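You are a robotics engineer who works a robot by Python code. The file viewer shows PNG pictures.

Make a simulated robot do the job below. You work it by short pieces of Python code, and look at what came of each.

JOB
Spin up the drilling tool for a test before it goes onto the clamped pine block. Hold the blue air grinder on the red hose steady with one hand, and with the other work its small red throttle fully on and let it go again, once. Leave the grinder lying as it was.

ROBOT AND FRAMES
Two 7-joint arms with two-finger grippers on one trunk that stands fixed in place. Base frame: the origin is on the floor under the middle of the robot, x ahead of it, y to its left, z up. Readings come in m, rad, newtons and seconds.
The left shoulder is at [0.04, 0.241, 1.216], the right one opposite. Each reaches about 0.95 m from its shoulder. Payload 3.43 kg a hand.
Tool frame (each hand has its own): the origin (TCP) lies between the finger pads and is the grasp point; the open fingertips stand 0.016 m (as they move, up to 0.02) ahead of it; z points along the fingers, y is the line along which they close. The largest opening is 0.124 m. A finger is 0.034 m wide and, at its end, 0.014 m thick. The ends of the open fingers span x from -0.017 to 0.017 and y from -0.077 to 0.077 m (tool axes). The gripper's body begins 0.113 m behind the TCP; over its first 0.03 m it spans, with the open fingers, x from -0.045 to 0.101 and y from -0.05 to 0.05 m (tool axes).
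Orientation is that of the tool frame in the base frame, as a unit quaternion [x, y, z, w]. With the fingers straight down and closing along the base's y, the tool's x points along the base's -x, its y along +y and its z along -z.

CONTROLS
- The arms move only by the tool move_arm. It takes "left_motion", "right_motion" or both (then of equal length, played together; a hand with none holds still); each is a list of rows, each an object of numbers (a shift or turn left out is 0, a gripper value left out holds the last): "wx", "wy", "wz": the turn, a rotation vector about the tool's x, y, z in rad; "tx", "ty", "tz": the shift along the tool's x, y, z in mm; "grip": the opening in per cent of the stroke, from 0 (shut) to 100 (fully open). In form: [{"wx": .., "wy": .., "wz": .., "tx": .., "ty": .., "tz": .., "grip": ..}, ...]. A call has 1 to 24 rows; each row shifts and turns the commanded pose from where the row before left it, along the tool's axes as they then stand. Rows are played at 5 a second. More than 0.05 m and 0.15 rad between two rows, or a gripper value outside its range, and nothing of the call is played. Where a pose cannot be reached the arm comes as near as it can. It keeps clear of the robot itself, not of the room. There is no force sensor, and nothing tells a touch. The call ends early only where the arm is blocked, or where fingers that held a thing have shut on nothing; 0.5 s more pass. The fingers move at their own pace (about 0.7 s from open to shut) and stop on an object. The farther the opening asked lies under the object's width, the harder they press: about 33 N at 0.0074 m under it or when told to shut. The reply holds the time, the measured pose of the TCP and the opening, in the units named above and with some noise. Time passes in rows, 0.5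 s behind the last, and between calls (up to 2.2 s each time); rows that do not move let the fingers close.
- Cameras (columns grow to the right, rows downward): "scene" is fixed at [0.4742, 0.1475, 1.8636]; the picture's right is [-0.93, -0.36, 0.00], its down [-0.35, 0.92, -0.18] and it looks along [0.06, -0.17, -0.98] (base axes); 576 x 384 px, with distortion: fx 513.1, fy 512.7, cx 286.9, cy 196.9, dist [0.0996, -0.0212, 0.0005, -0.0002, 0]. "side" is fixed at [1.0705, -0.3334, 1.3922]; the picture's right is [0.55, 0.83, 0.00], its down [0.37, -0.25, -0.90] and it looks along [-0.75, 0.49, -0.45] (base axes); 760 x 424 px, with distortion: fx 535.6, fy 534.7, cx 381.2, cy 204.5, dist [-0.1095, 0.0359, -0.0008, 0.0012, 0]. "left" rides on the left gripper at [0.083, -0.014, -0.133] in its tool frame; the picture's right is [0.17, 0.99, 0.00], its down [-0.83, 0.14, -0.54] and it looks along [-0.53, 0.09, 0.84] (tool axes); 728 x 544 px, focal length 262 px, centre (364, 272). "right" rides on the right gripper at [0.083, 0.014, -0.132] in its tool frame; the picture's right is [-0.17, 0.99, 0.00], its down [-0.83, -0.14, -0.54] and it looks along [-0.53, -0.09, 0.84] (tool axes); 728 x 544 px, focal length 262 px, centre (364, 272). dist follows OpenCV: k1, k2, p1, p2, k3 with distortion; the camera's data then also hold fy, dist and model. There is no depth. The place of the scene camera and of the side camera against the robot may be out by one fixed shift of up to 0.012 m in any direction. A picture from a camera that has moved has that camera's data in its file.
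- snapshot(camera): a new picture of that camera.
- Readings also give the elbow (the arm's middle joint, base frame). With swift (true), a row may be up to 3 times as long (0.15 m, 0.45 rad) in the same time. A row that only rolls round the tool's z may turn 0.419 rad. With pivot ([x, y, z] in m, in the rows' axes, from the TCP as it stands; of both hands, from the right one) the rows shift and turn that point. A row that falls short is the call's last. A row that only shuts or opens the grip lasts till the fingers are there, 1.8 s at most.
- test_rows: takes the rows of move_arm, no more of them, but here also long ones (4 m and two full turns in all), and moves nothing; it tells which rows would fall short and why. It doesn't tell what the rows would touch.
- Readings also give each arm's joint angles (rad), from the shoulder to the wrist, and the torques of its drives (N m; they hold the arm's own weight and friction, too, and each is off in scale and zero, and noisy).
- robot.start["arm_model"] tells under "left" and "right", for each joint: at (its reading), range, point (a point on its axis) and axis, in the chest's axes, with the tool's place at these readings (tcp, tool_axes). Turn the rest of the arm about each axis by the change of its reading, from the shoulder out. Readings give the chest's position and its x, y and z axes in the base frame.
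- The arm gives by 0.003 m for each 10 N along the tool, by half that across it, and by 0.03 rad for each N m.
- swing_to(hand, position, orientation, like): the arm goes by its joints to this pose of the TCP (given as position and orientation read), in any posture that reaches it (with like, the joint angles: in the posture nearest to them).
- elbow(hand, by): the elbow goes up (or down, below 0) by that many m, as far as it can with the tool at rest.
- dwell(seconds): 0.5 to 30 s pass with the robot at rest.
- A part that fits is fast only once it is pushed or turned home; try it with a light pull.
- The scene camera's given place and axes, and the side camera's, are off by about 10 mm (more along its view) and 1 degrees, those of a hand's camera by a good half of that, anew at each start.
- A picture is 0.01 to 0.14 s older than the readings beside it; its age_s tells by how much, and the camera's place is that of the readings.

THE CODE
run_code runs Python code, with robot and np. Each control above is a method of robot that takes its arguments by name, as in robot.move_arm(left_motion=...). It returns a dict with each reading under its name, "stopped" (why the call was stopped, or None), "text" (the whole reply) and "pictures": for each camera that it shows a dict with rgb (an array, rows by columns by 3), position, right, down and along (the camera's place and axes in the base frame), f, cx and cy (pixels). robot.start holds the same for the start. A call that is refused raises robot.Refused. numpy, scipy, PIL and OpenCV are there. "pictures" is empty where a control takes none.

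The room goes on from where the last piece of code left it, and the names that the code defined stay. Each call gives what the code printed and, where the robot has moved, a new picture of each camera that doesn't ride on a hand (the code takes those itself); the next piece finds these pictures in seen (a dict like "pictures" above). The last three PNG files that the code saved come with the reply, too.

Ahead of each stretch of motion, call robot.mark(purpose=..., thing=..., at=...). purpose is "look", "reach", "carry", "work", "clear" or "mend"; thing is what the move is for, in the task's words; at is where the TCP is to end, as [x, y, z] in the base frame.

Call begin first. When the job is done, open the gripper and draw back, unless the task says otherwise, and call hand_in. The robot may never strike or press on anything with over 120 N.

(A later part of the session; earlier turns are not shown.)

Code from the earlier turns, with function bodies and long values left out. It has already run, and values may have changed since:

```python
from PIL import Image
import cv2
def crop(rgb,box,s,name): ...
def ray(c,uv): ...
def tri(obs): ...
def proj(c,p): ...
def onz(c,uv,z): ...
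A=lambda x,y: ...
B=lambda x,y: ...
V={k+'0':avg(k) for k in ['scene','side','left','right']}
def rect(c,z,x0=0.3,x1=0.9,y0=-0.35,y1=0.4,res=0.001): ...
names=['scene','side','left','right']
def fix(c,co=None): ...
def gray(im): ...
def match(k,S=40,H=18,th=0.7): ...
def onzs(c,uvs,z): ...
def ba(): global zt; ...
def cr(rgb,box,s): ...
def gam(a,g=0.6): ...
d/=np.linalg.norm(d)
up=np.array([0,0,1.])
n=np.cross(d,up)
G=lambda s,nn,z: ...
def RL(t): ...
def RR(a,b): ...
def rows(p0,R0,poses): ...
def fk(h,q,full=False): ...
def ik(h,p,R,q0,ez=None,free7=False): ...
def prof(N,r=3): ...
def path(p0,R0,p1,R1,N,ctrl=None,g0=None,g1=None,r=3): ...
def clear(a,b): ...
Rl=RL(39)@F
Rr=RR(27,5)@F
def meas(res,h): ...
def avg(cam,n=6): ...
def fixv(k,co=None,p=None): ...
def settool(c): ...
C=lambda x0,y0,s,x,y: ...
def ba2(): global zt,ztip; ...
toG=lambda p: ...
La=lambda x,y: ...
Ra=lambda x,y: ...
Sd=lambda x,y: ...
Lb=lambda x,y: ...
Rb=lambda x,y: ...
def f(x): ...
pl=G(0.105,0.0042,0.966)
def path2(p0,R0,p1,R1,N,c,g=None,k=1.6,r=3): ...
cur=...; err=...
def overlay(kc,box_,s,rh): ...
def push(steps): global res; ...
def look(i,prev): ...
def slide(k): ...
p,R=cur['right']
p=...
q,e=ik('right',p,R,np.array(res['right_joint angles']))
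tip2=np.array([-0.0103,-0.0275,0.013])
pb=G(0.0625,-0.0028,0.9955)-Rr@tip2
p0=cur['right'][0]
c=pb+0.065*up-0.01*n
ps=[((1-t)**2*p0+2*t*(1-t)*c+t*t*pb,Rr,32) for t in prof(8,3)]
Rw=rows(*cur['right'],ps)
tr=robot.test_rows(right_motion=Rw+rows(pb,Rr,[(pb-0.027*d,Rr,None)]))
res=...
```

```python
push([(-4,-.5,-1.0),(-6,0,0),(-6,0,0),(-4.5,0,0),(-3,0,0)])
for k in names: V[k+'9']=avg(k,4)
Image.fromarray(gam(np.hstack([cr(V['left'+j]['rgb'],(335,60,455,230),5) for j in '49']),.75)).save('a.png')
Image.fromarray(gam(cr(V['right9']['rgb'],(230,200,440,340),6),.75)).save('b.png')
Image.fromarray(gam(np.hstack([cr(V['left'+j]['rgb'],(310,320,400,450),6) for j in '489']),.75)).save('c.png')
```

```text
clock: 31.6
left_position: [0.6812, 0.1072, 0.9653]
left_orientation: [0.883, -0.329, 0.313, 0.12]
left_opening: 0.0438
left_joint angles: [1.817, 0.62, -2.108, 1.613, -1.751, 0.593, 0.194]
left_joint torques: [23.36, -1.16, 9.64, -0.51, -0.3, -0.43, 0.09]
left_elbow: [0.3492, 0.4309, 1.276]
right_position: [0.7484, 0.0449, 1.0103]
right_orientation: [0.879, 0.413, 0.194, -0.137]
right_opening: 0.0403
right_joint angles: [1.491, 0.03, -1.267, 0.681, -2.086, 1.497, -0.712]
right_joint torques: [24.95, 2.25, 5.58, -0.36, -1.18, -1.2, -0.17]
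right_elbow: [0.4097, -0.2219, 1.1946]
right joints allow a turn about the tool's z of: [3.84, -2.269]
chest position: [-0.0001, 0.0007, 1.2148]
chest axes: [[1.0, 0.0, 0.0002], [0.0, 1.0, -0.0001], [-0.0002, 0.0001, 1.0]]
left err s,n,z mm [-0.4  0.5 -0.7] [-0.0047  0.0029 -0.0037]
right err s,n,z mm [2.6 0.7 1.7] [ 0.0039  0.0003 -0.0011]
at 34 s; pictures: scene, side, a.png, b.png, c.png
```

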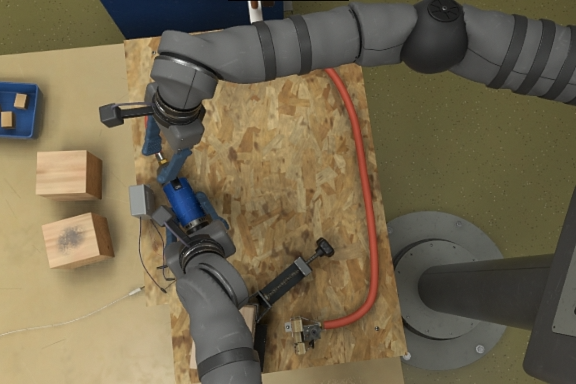

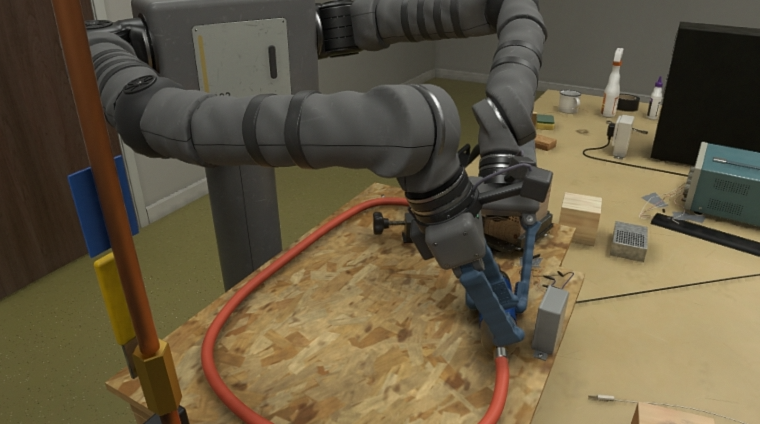

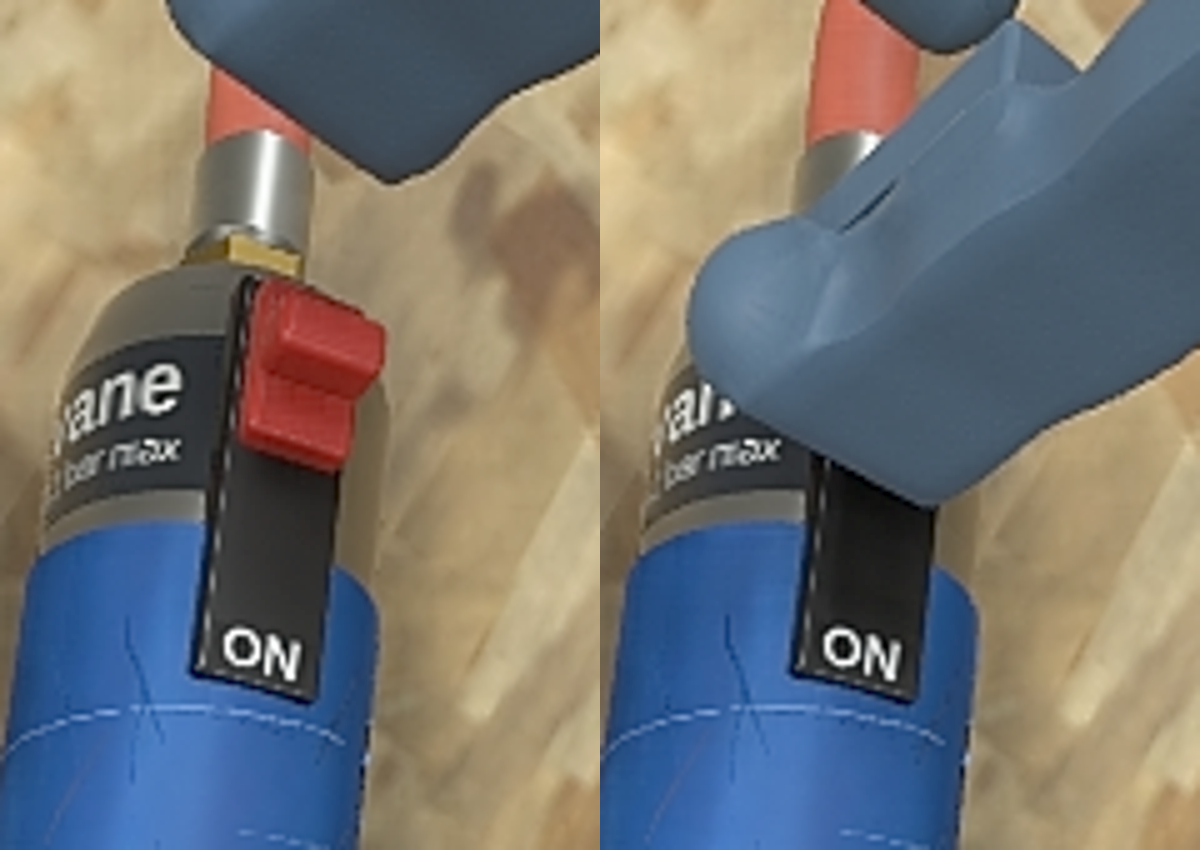

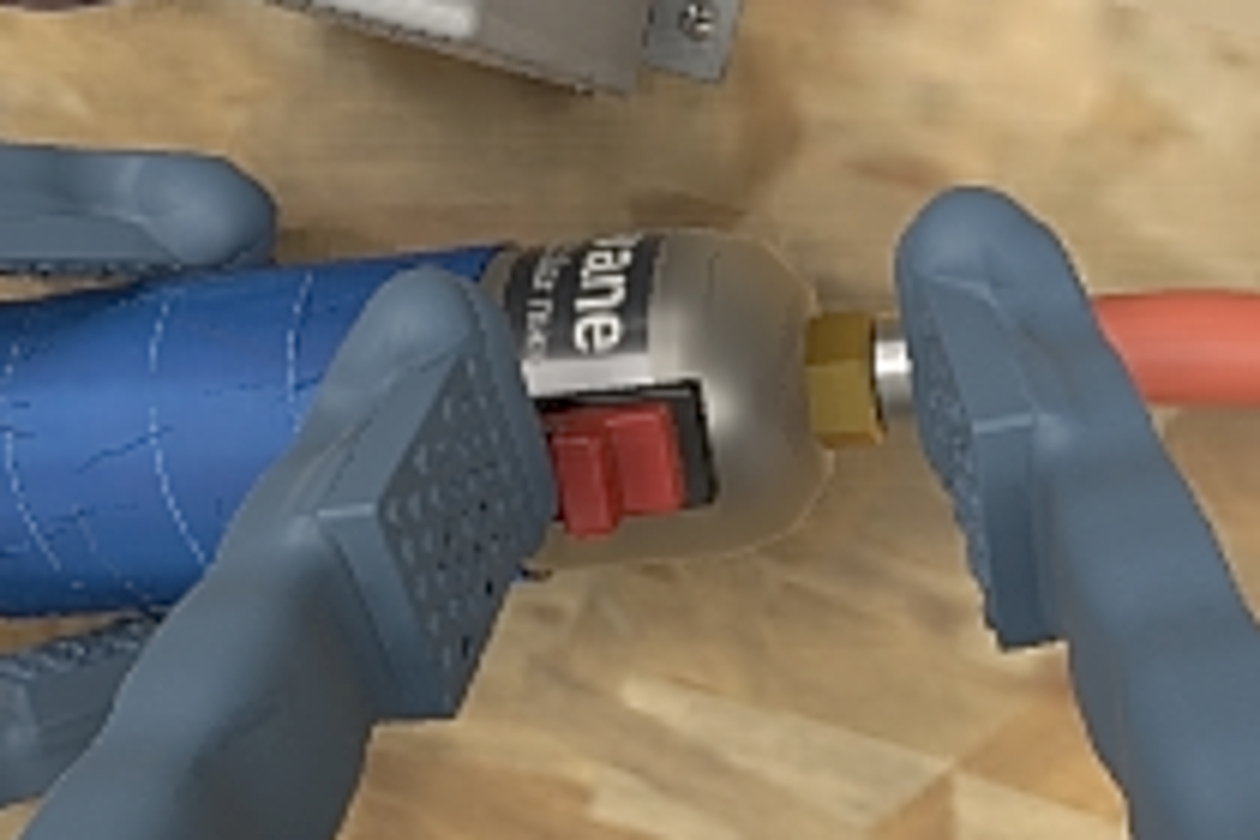

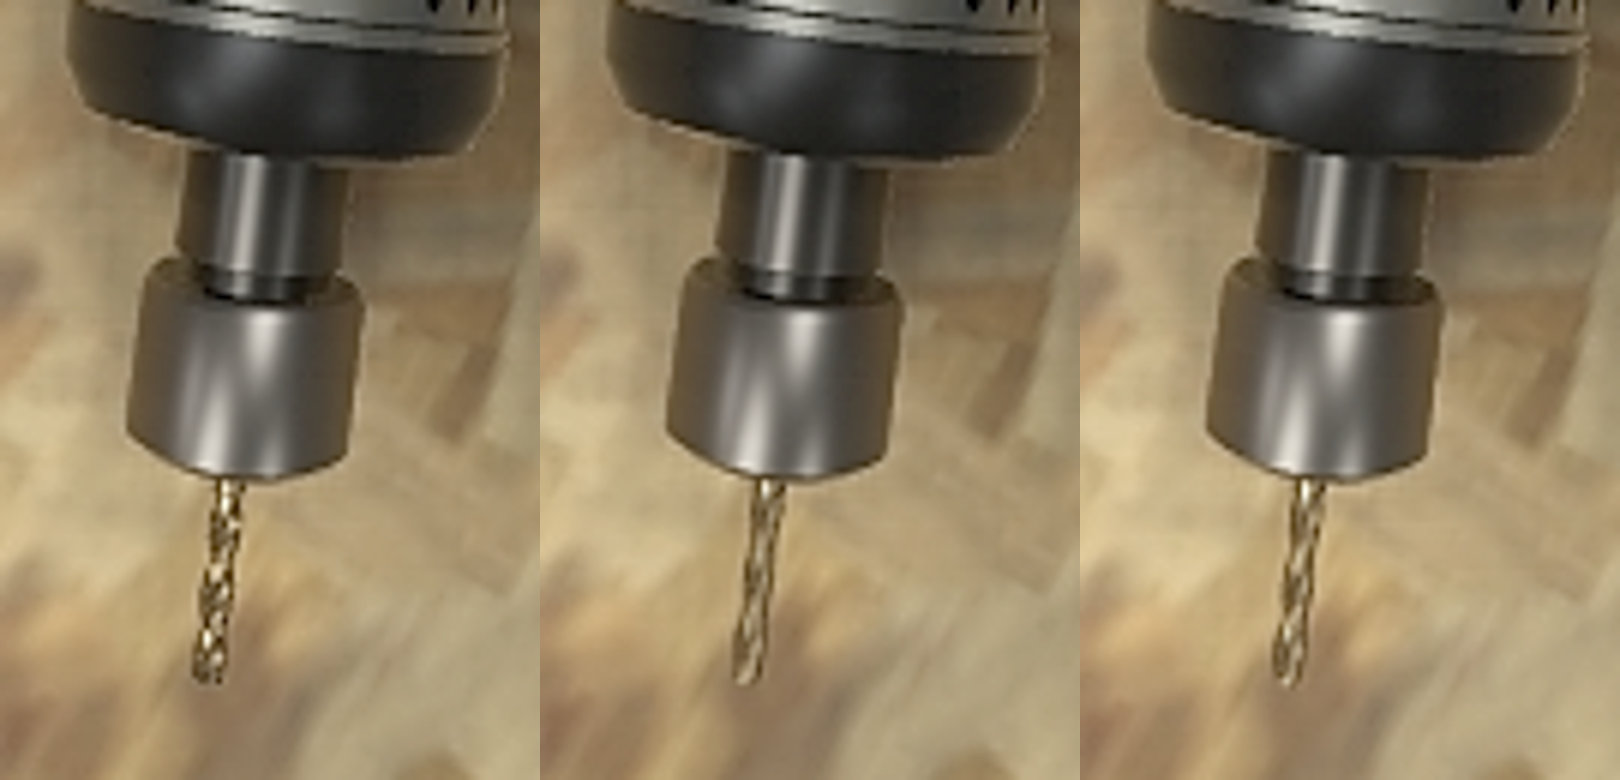

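```python
p,R=cur['right'];ps=[]
for (s_,n_,z_),g in [((5,0,3),None),((1,-4,14),None),((-3,-15,24),None),((-6,-26,26),None),((-8,-30,22),100),((-6,-25,16),100),((-2,-12,7),100)]:
    p=p+(s_*d+n_*n+z_*up)/1000;ps.append((p,R,g))
robot.mark(purpose='clear',thing='small red throttle',at=p.tolist())
res=robot.move_arm(right_motion=rows(*cur['right'],ps));cur['right']=(p,R);print(res['text']);err()
look('10',['4']);print(slide('left10'))
fr=[robot.snapshot(camera='left')['pictures']['left']['rgb'] for i in range(6)]
Image.fromarray(np.hstack([cr(x,(333,390,363,440),8) for x in fr])).save('b.png')
```

```text
clock: 36.2
left_position: [0.681, 0.1074, 0.9653]
left_orientation: [0.883, -0.329, 0.314, 0.119]
left_opening: 0.0438
left_joint angles: [1.819, 0.621, -2.108, 1.614, -1.754, 0.593, 0.194]
left_joint torques: [23.62, -0.55, 9.17, -0.66, -0.23, -0.4, 0.15]
left_elbow: [0.3509, 0.4311, 1.2757]
right_position: [0.6906, -0.0549, 1.1206]
right_orientation: [0.88, 0.412, 0.195, -0.133]
right_opening: 0.1235
right_joint angles: [1.597, 0.394, -1.241, 1.201, -2.089, 1.719, -0.599]
right_joint torques: [23.0, -0.6, 9.12, 0.44, 0.21, -0.31, -0.15]
right_elbow: [0.3913, -0.3544, 1.235]
right joints allow a turn about the tool's z of: [3.84, -2.443]
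chest position: [0.0001, 0.0006, 1.2148]
chest axes: [[1.0, 0.0, 0.0], [0.0, 1.0, 0.0], [0.0, 0.0, 1.0]]
left err s,n,z mm [-0.1  0.5 -0.7] [-0.0023  0.004  -0.0028]
right err s,n,z mm [-0.2 -0.6  0. ] [-0.0046 -0.0013 -0.0004]
40.9
at 37 s; pictures: scene, side, a.png, c.png, b.png
```

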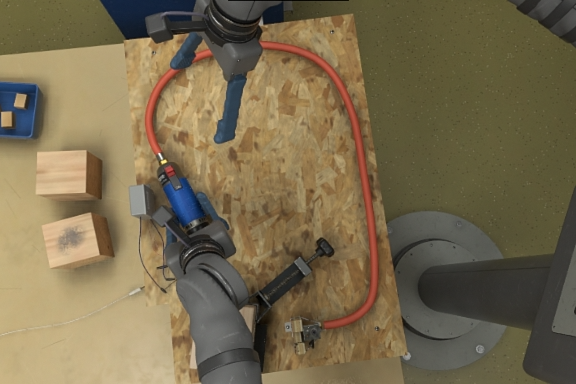

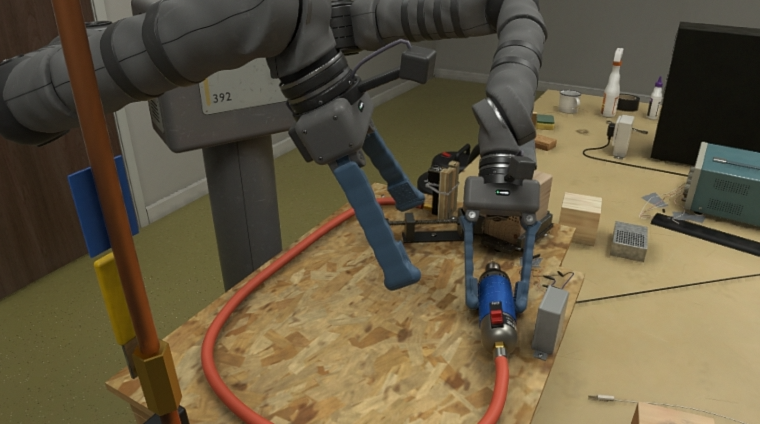

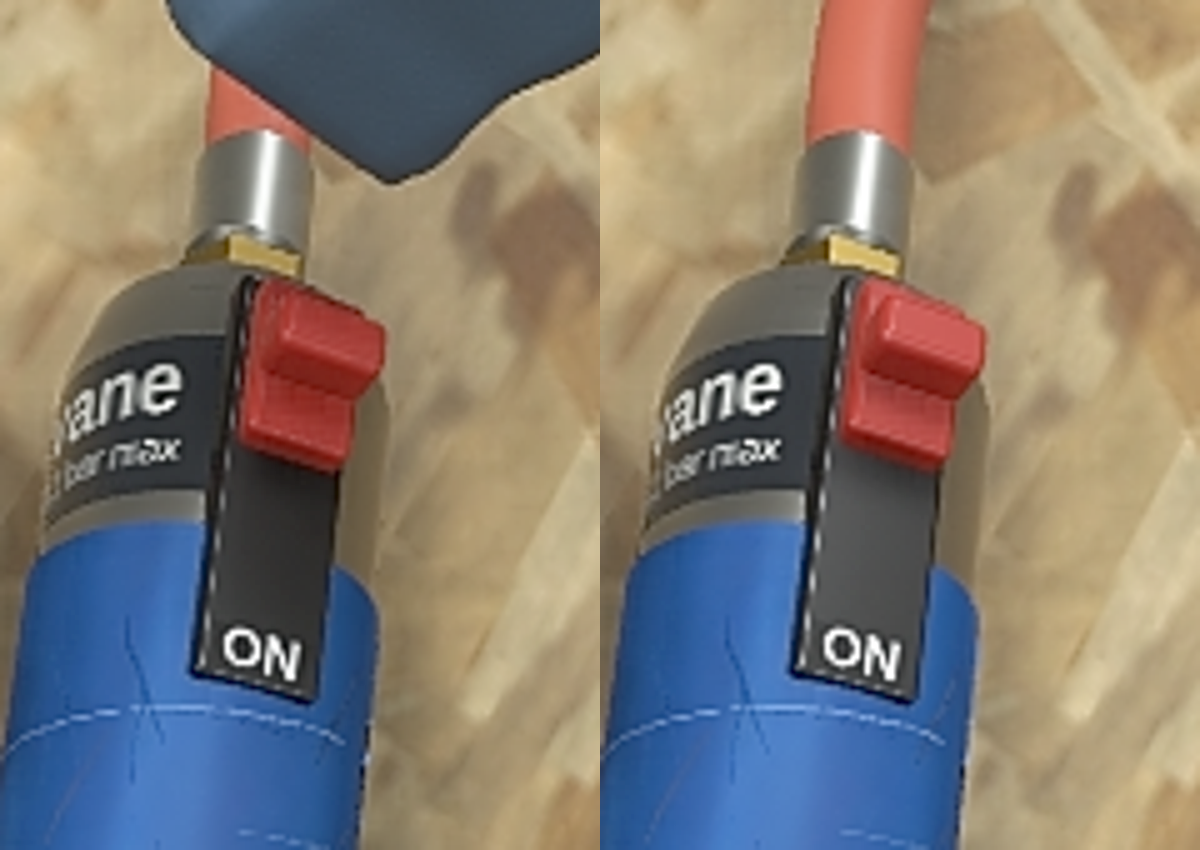

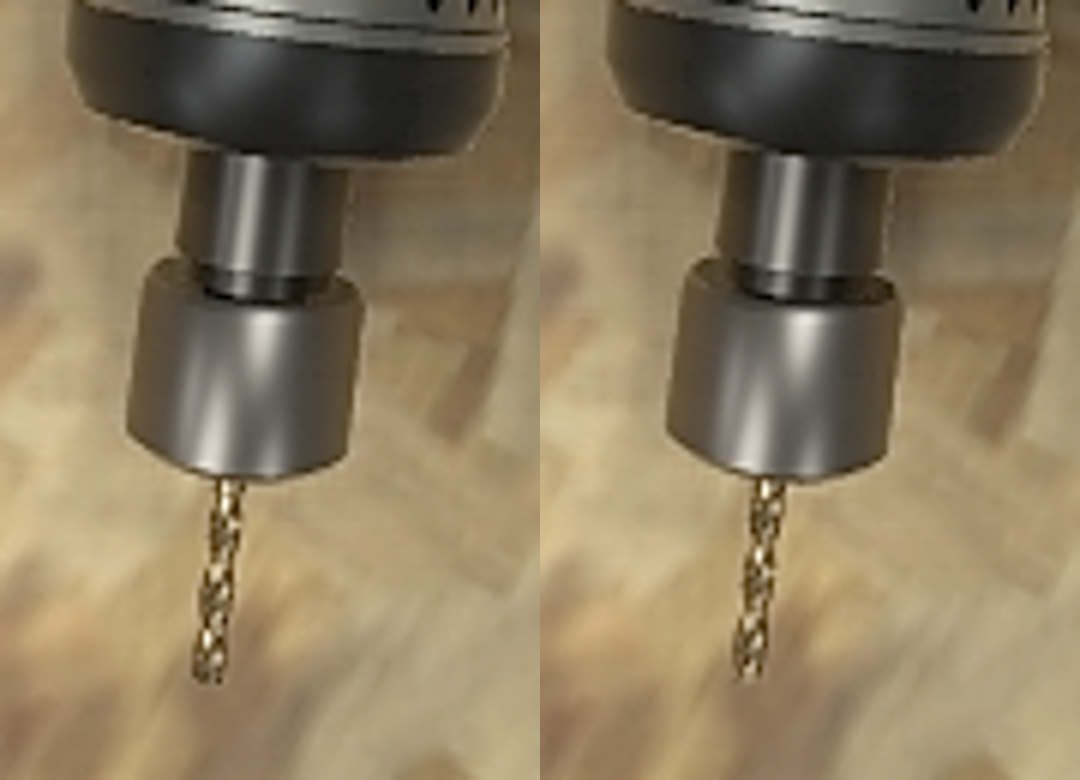

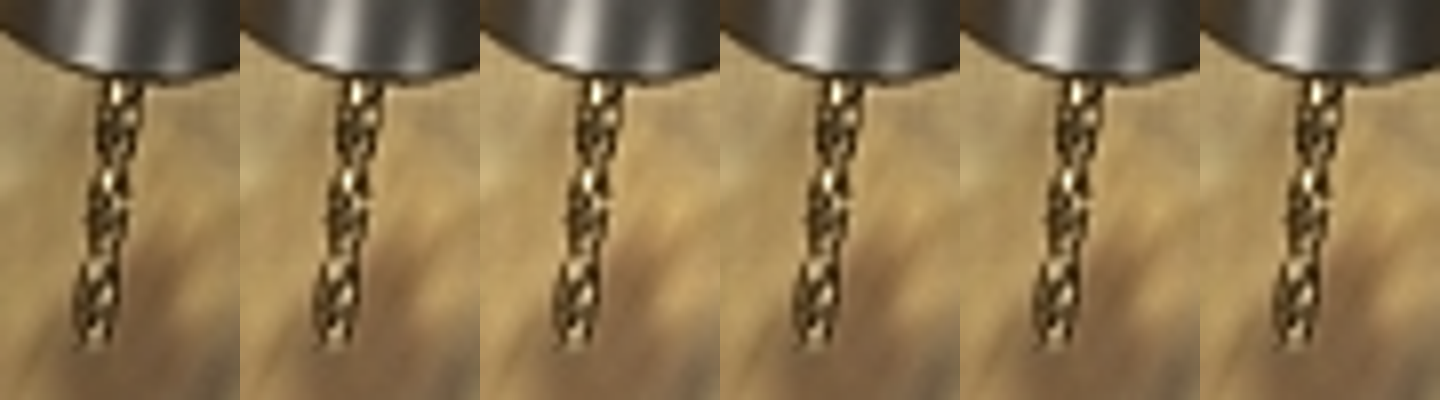

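```python
p,R=cur['left'];ps=[(p,R,54)]
for (s_,n_,z_),g in [((2,0,12),None),((5,0,26),None),((9,1,34),None),((12,4,34),None),((12,5,28),100),((7,3,16),100)]:
    p=p+(s_*d+n_*n+z_*up)/1000;ps.append((p,R,g))
L=rows(*cur['left'],ps);L[0]={'grip':54}
tr=robot.test_rows(left_motion=L);print(tr['text'],clear((p,R),cur['right']))
if 'every row' in tr['text']:
    robot.mark(purpose='clear',thing='blue air grinder',at=p.tolist())
    res=robot.move_arm(left_motion=L);cur['left']=(p,R);print(res['text']);err()
    for k in names: V[k+'11']=avg(k,4)
    Image.fromarray(np.hstack([cr(V['side'+j]['rgb'],(400,130,660,390),3) for j in ['0','11']])).save('a.png')
    Image.fromarray(np.hstack([cr(V['scene'+j]['rgb'],(120,130,250,280),5) for j in ['0','11']])).save('b.png')
    Image.fromarray(cr(V['left11']['rgb'],(0,0,728,544),2)).save('c.png')
```

```text
every row is in reach 0.12049949363643118
clock: 39.3
left_position: [0.6527, 0.1474, 1.1156]
left_orientation: [0.884, -0.328, 0.312, 0.118]
left_opening: 0.124
left_joint angles: [2.087, 0.763, -2.046, 1.714, -1.557, 0.876, -0.052]
left_joint torques: [21.0, -3.16, 9.78, -2.27, -0.16, -0.52, 0.09]
left_elbow: [0.2931, 0.4758, 1.3458]
right_position: [0.6906, -0.0548, 1.1205]
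right_orientation: [0.88, 0.412, 0.195, -0.133]
right_opening: 0.1235
right_joint angles: [1.597, 0.393, -1.243, 1.199, -2.089, 1.721, -0.599]
right_joint torques: [23.46, -0.26, 8.47, 0.61, 0.12, -0.37, -0.02]
right_elbow: [0.3913, -0.3544, 1.235]
left joints allow a turn about the tool's z of: [2.967, -2.967]
chest position: [0.0001, 0.0006, 1.2148]
chest axes: [[1.0, 0.0, 0.0], [0.0, 1.0, 0.0], [0.0, 0.0, 1.0]]
left err s,n,z mm [ 0.5 -0.8 -0.4] [-0.001  -0.0006 -0.0051]
right err s,n,z mm [-0.2 -0.5 -0.1] [-0.0046 -0.0013 -0.0004]
at 39 s; pictures: scene, side, a.png, b.png, c.png
```

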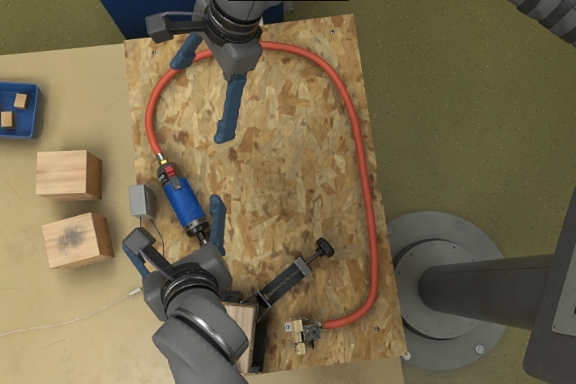

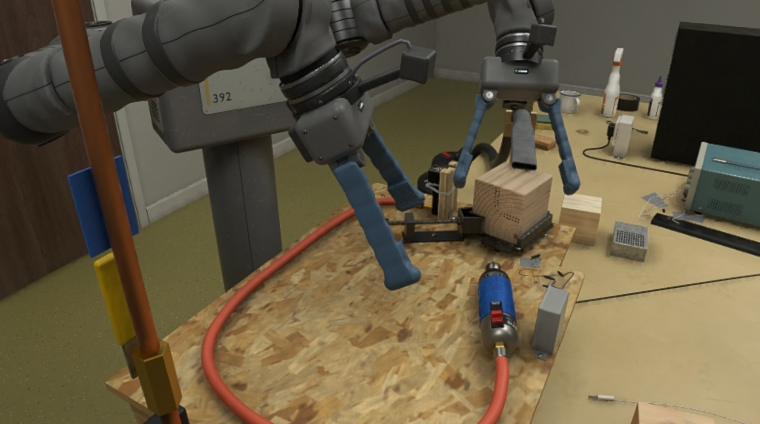

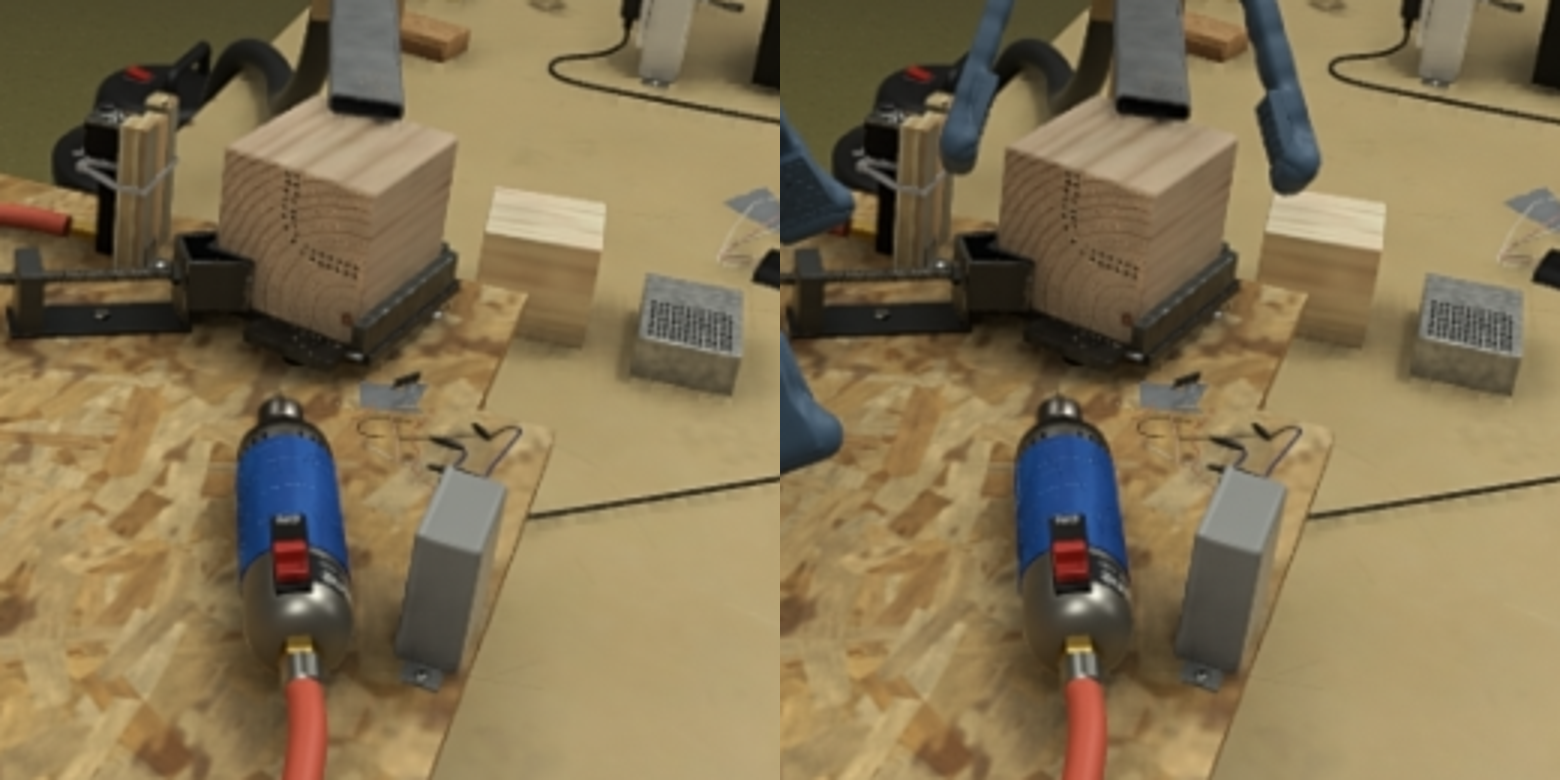

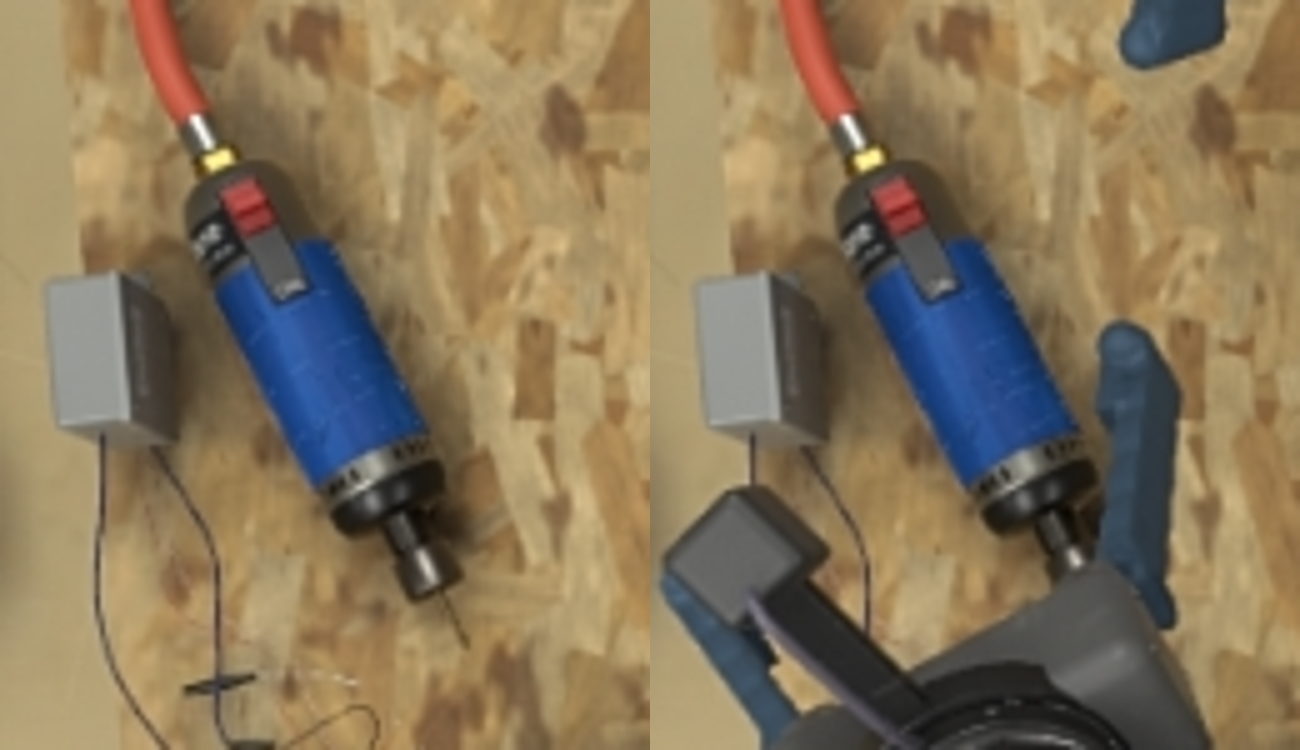

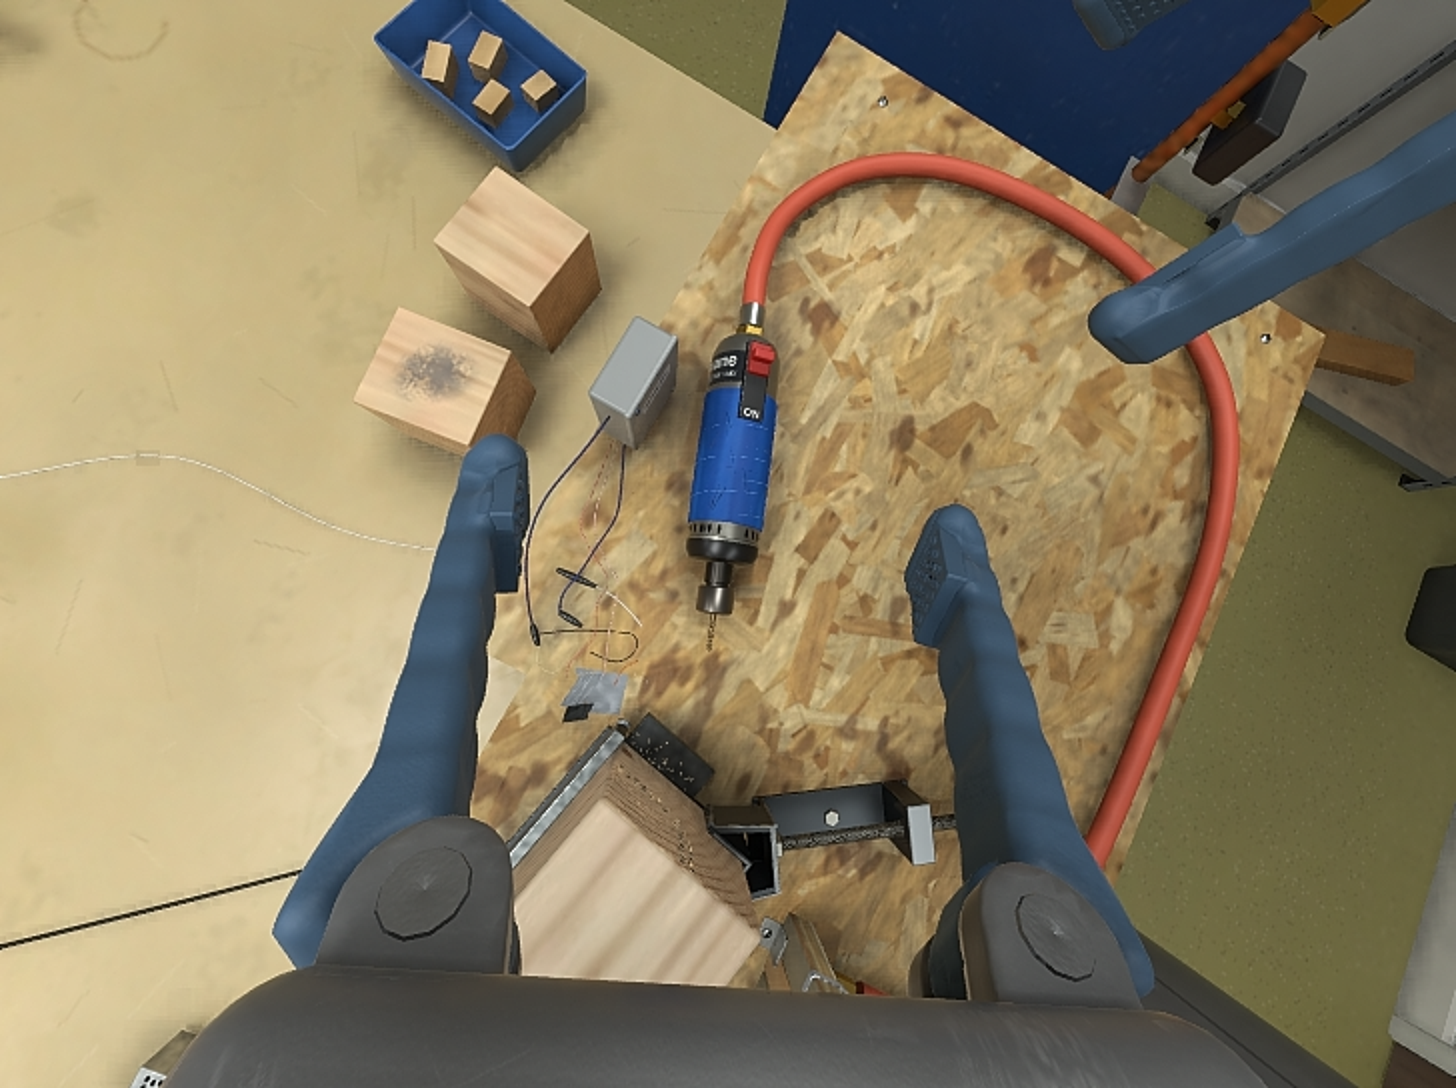

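Request:
hand_in()

```text
Handed in.
```

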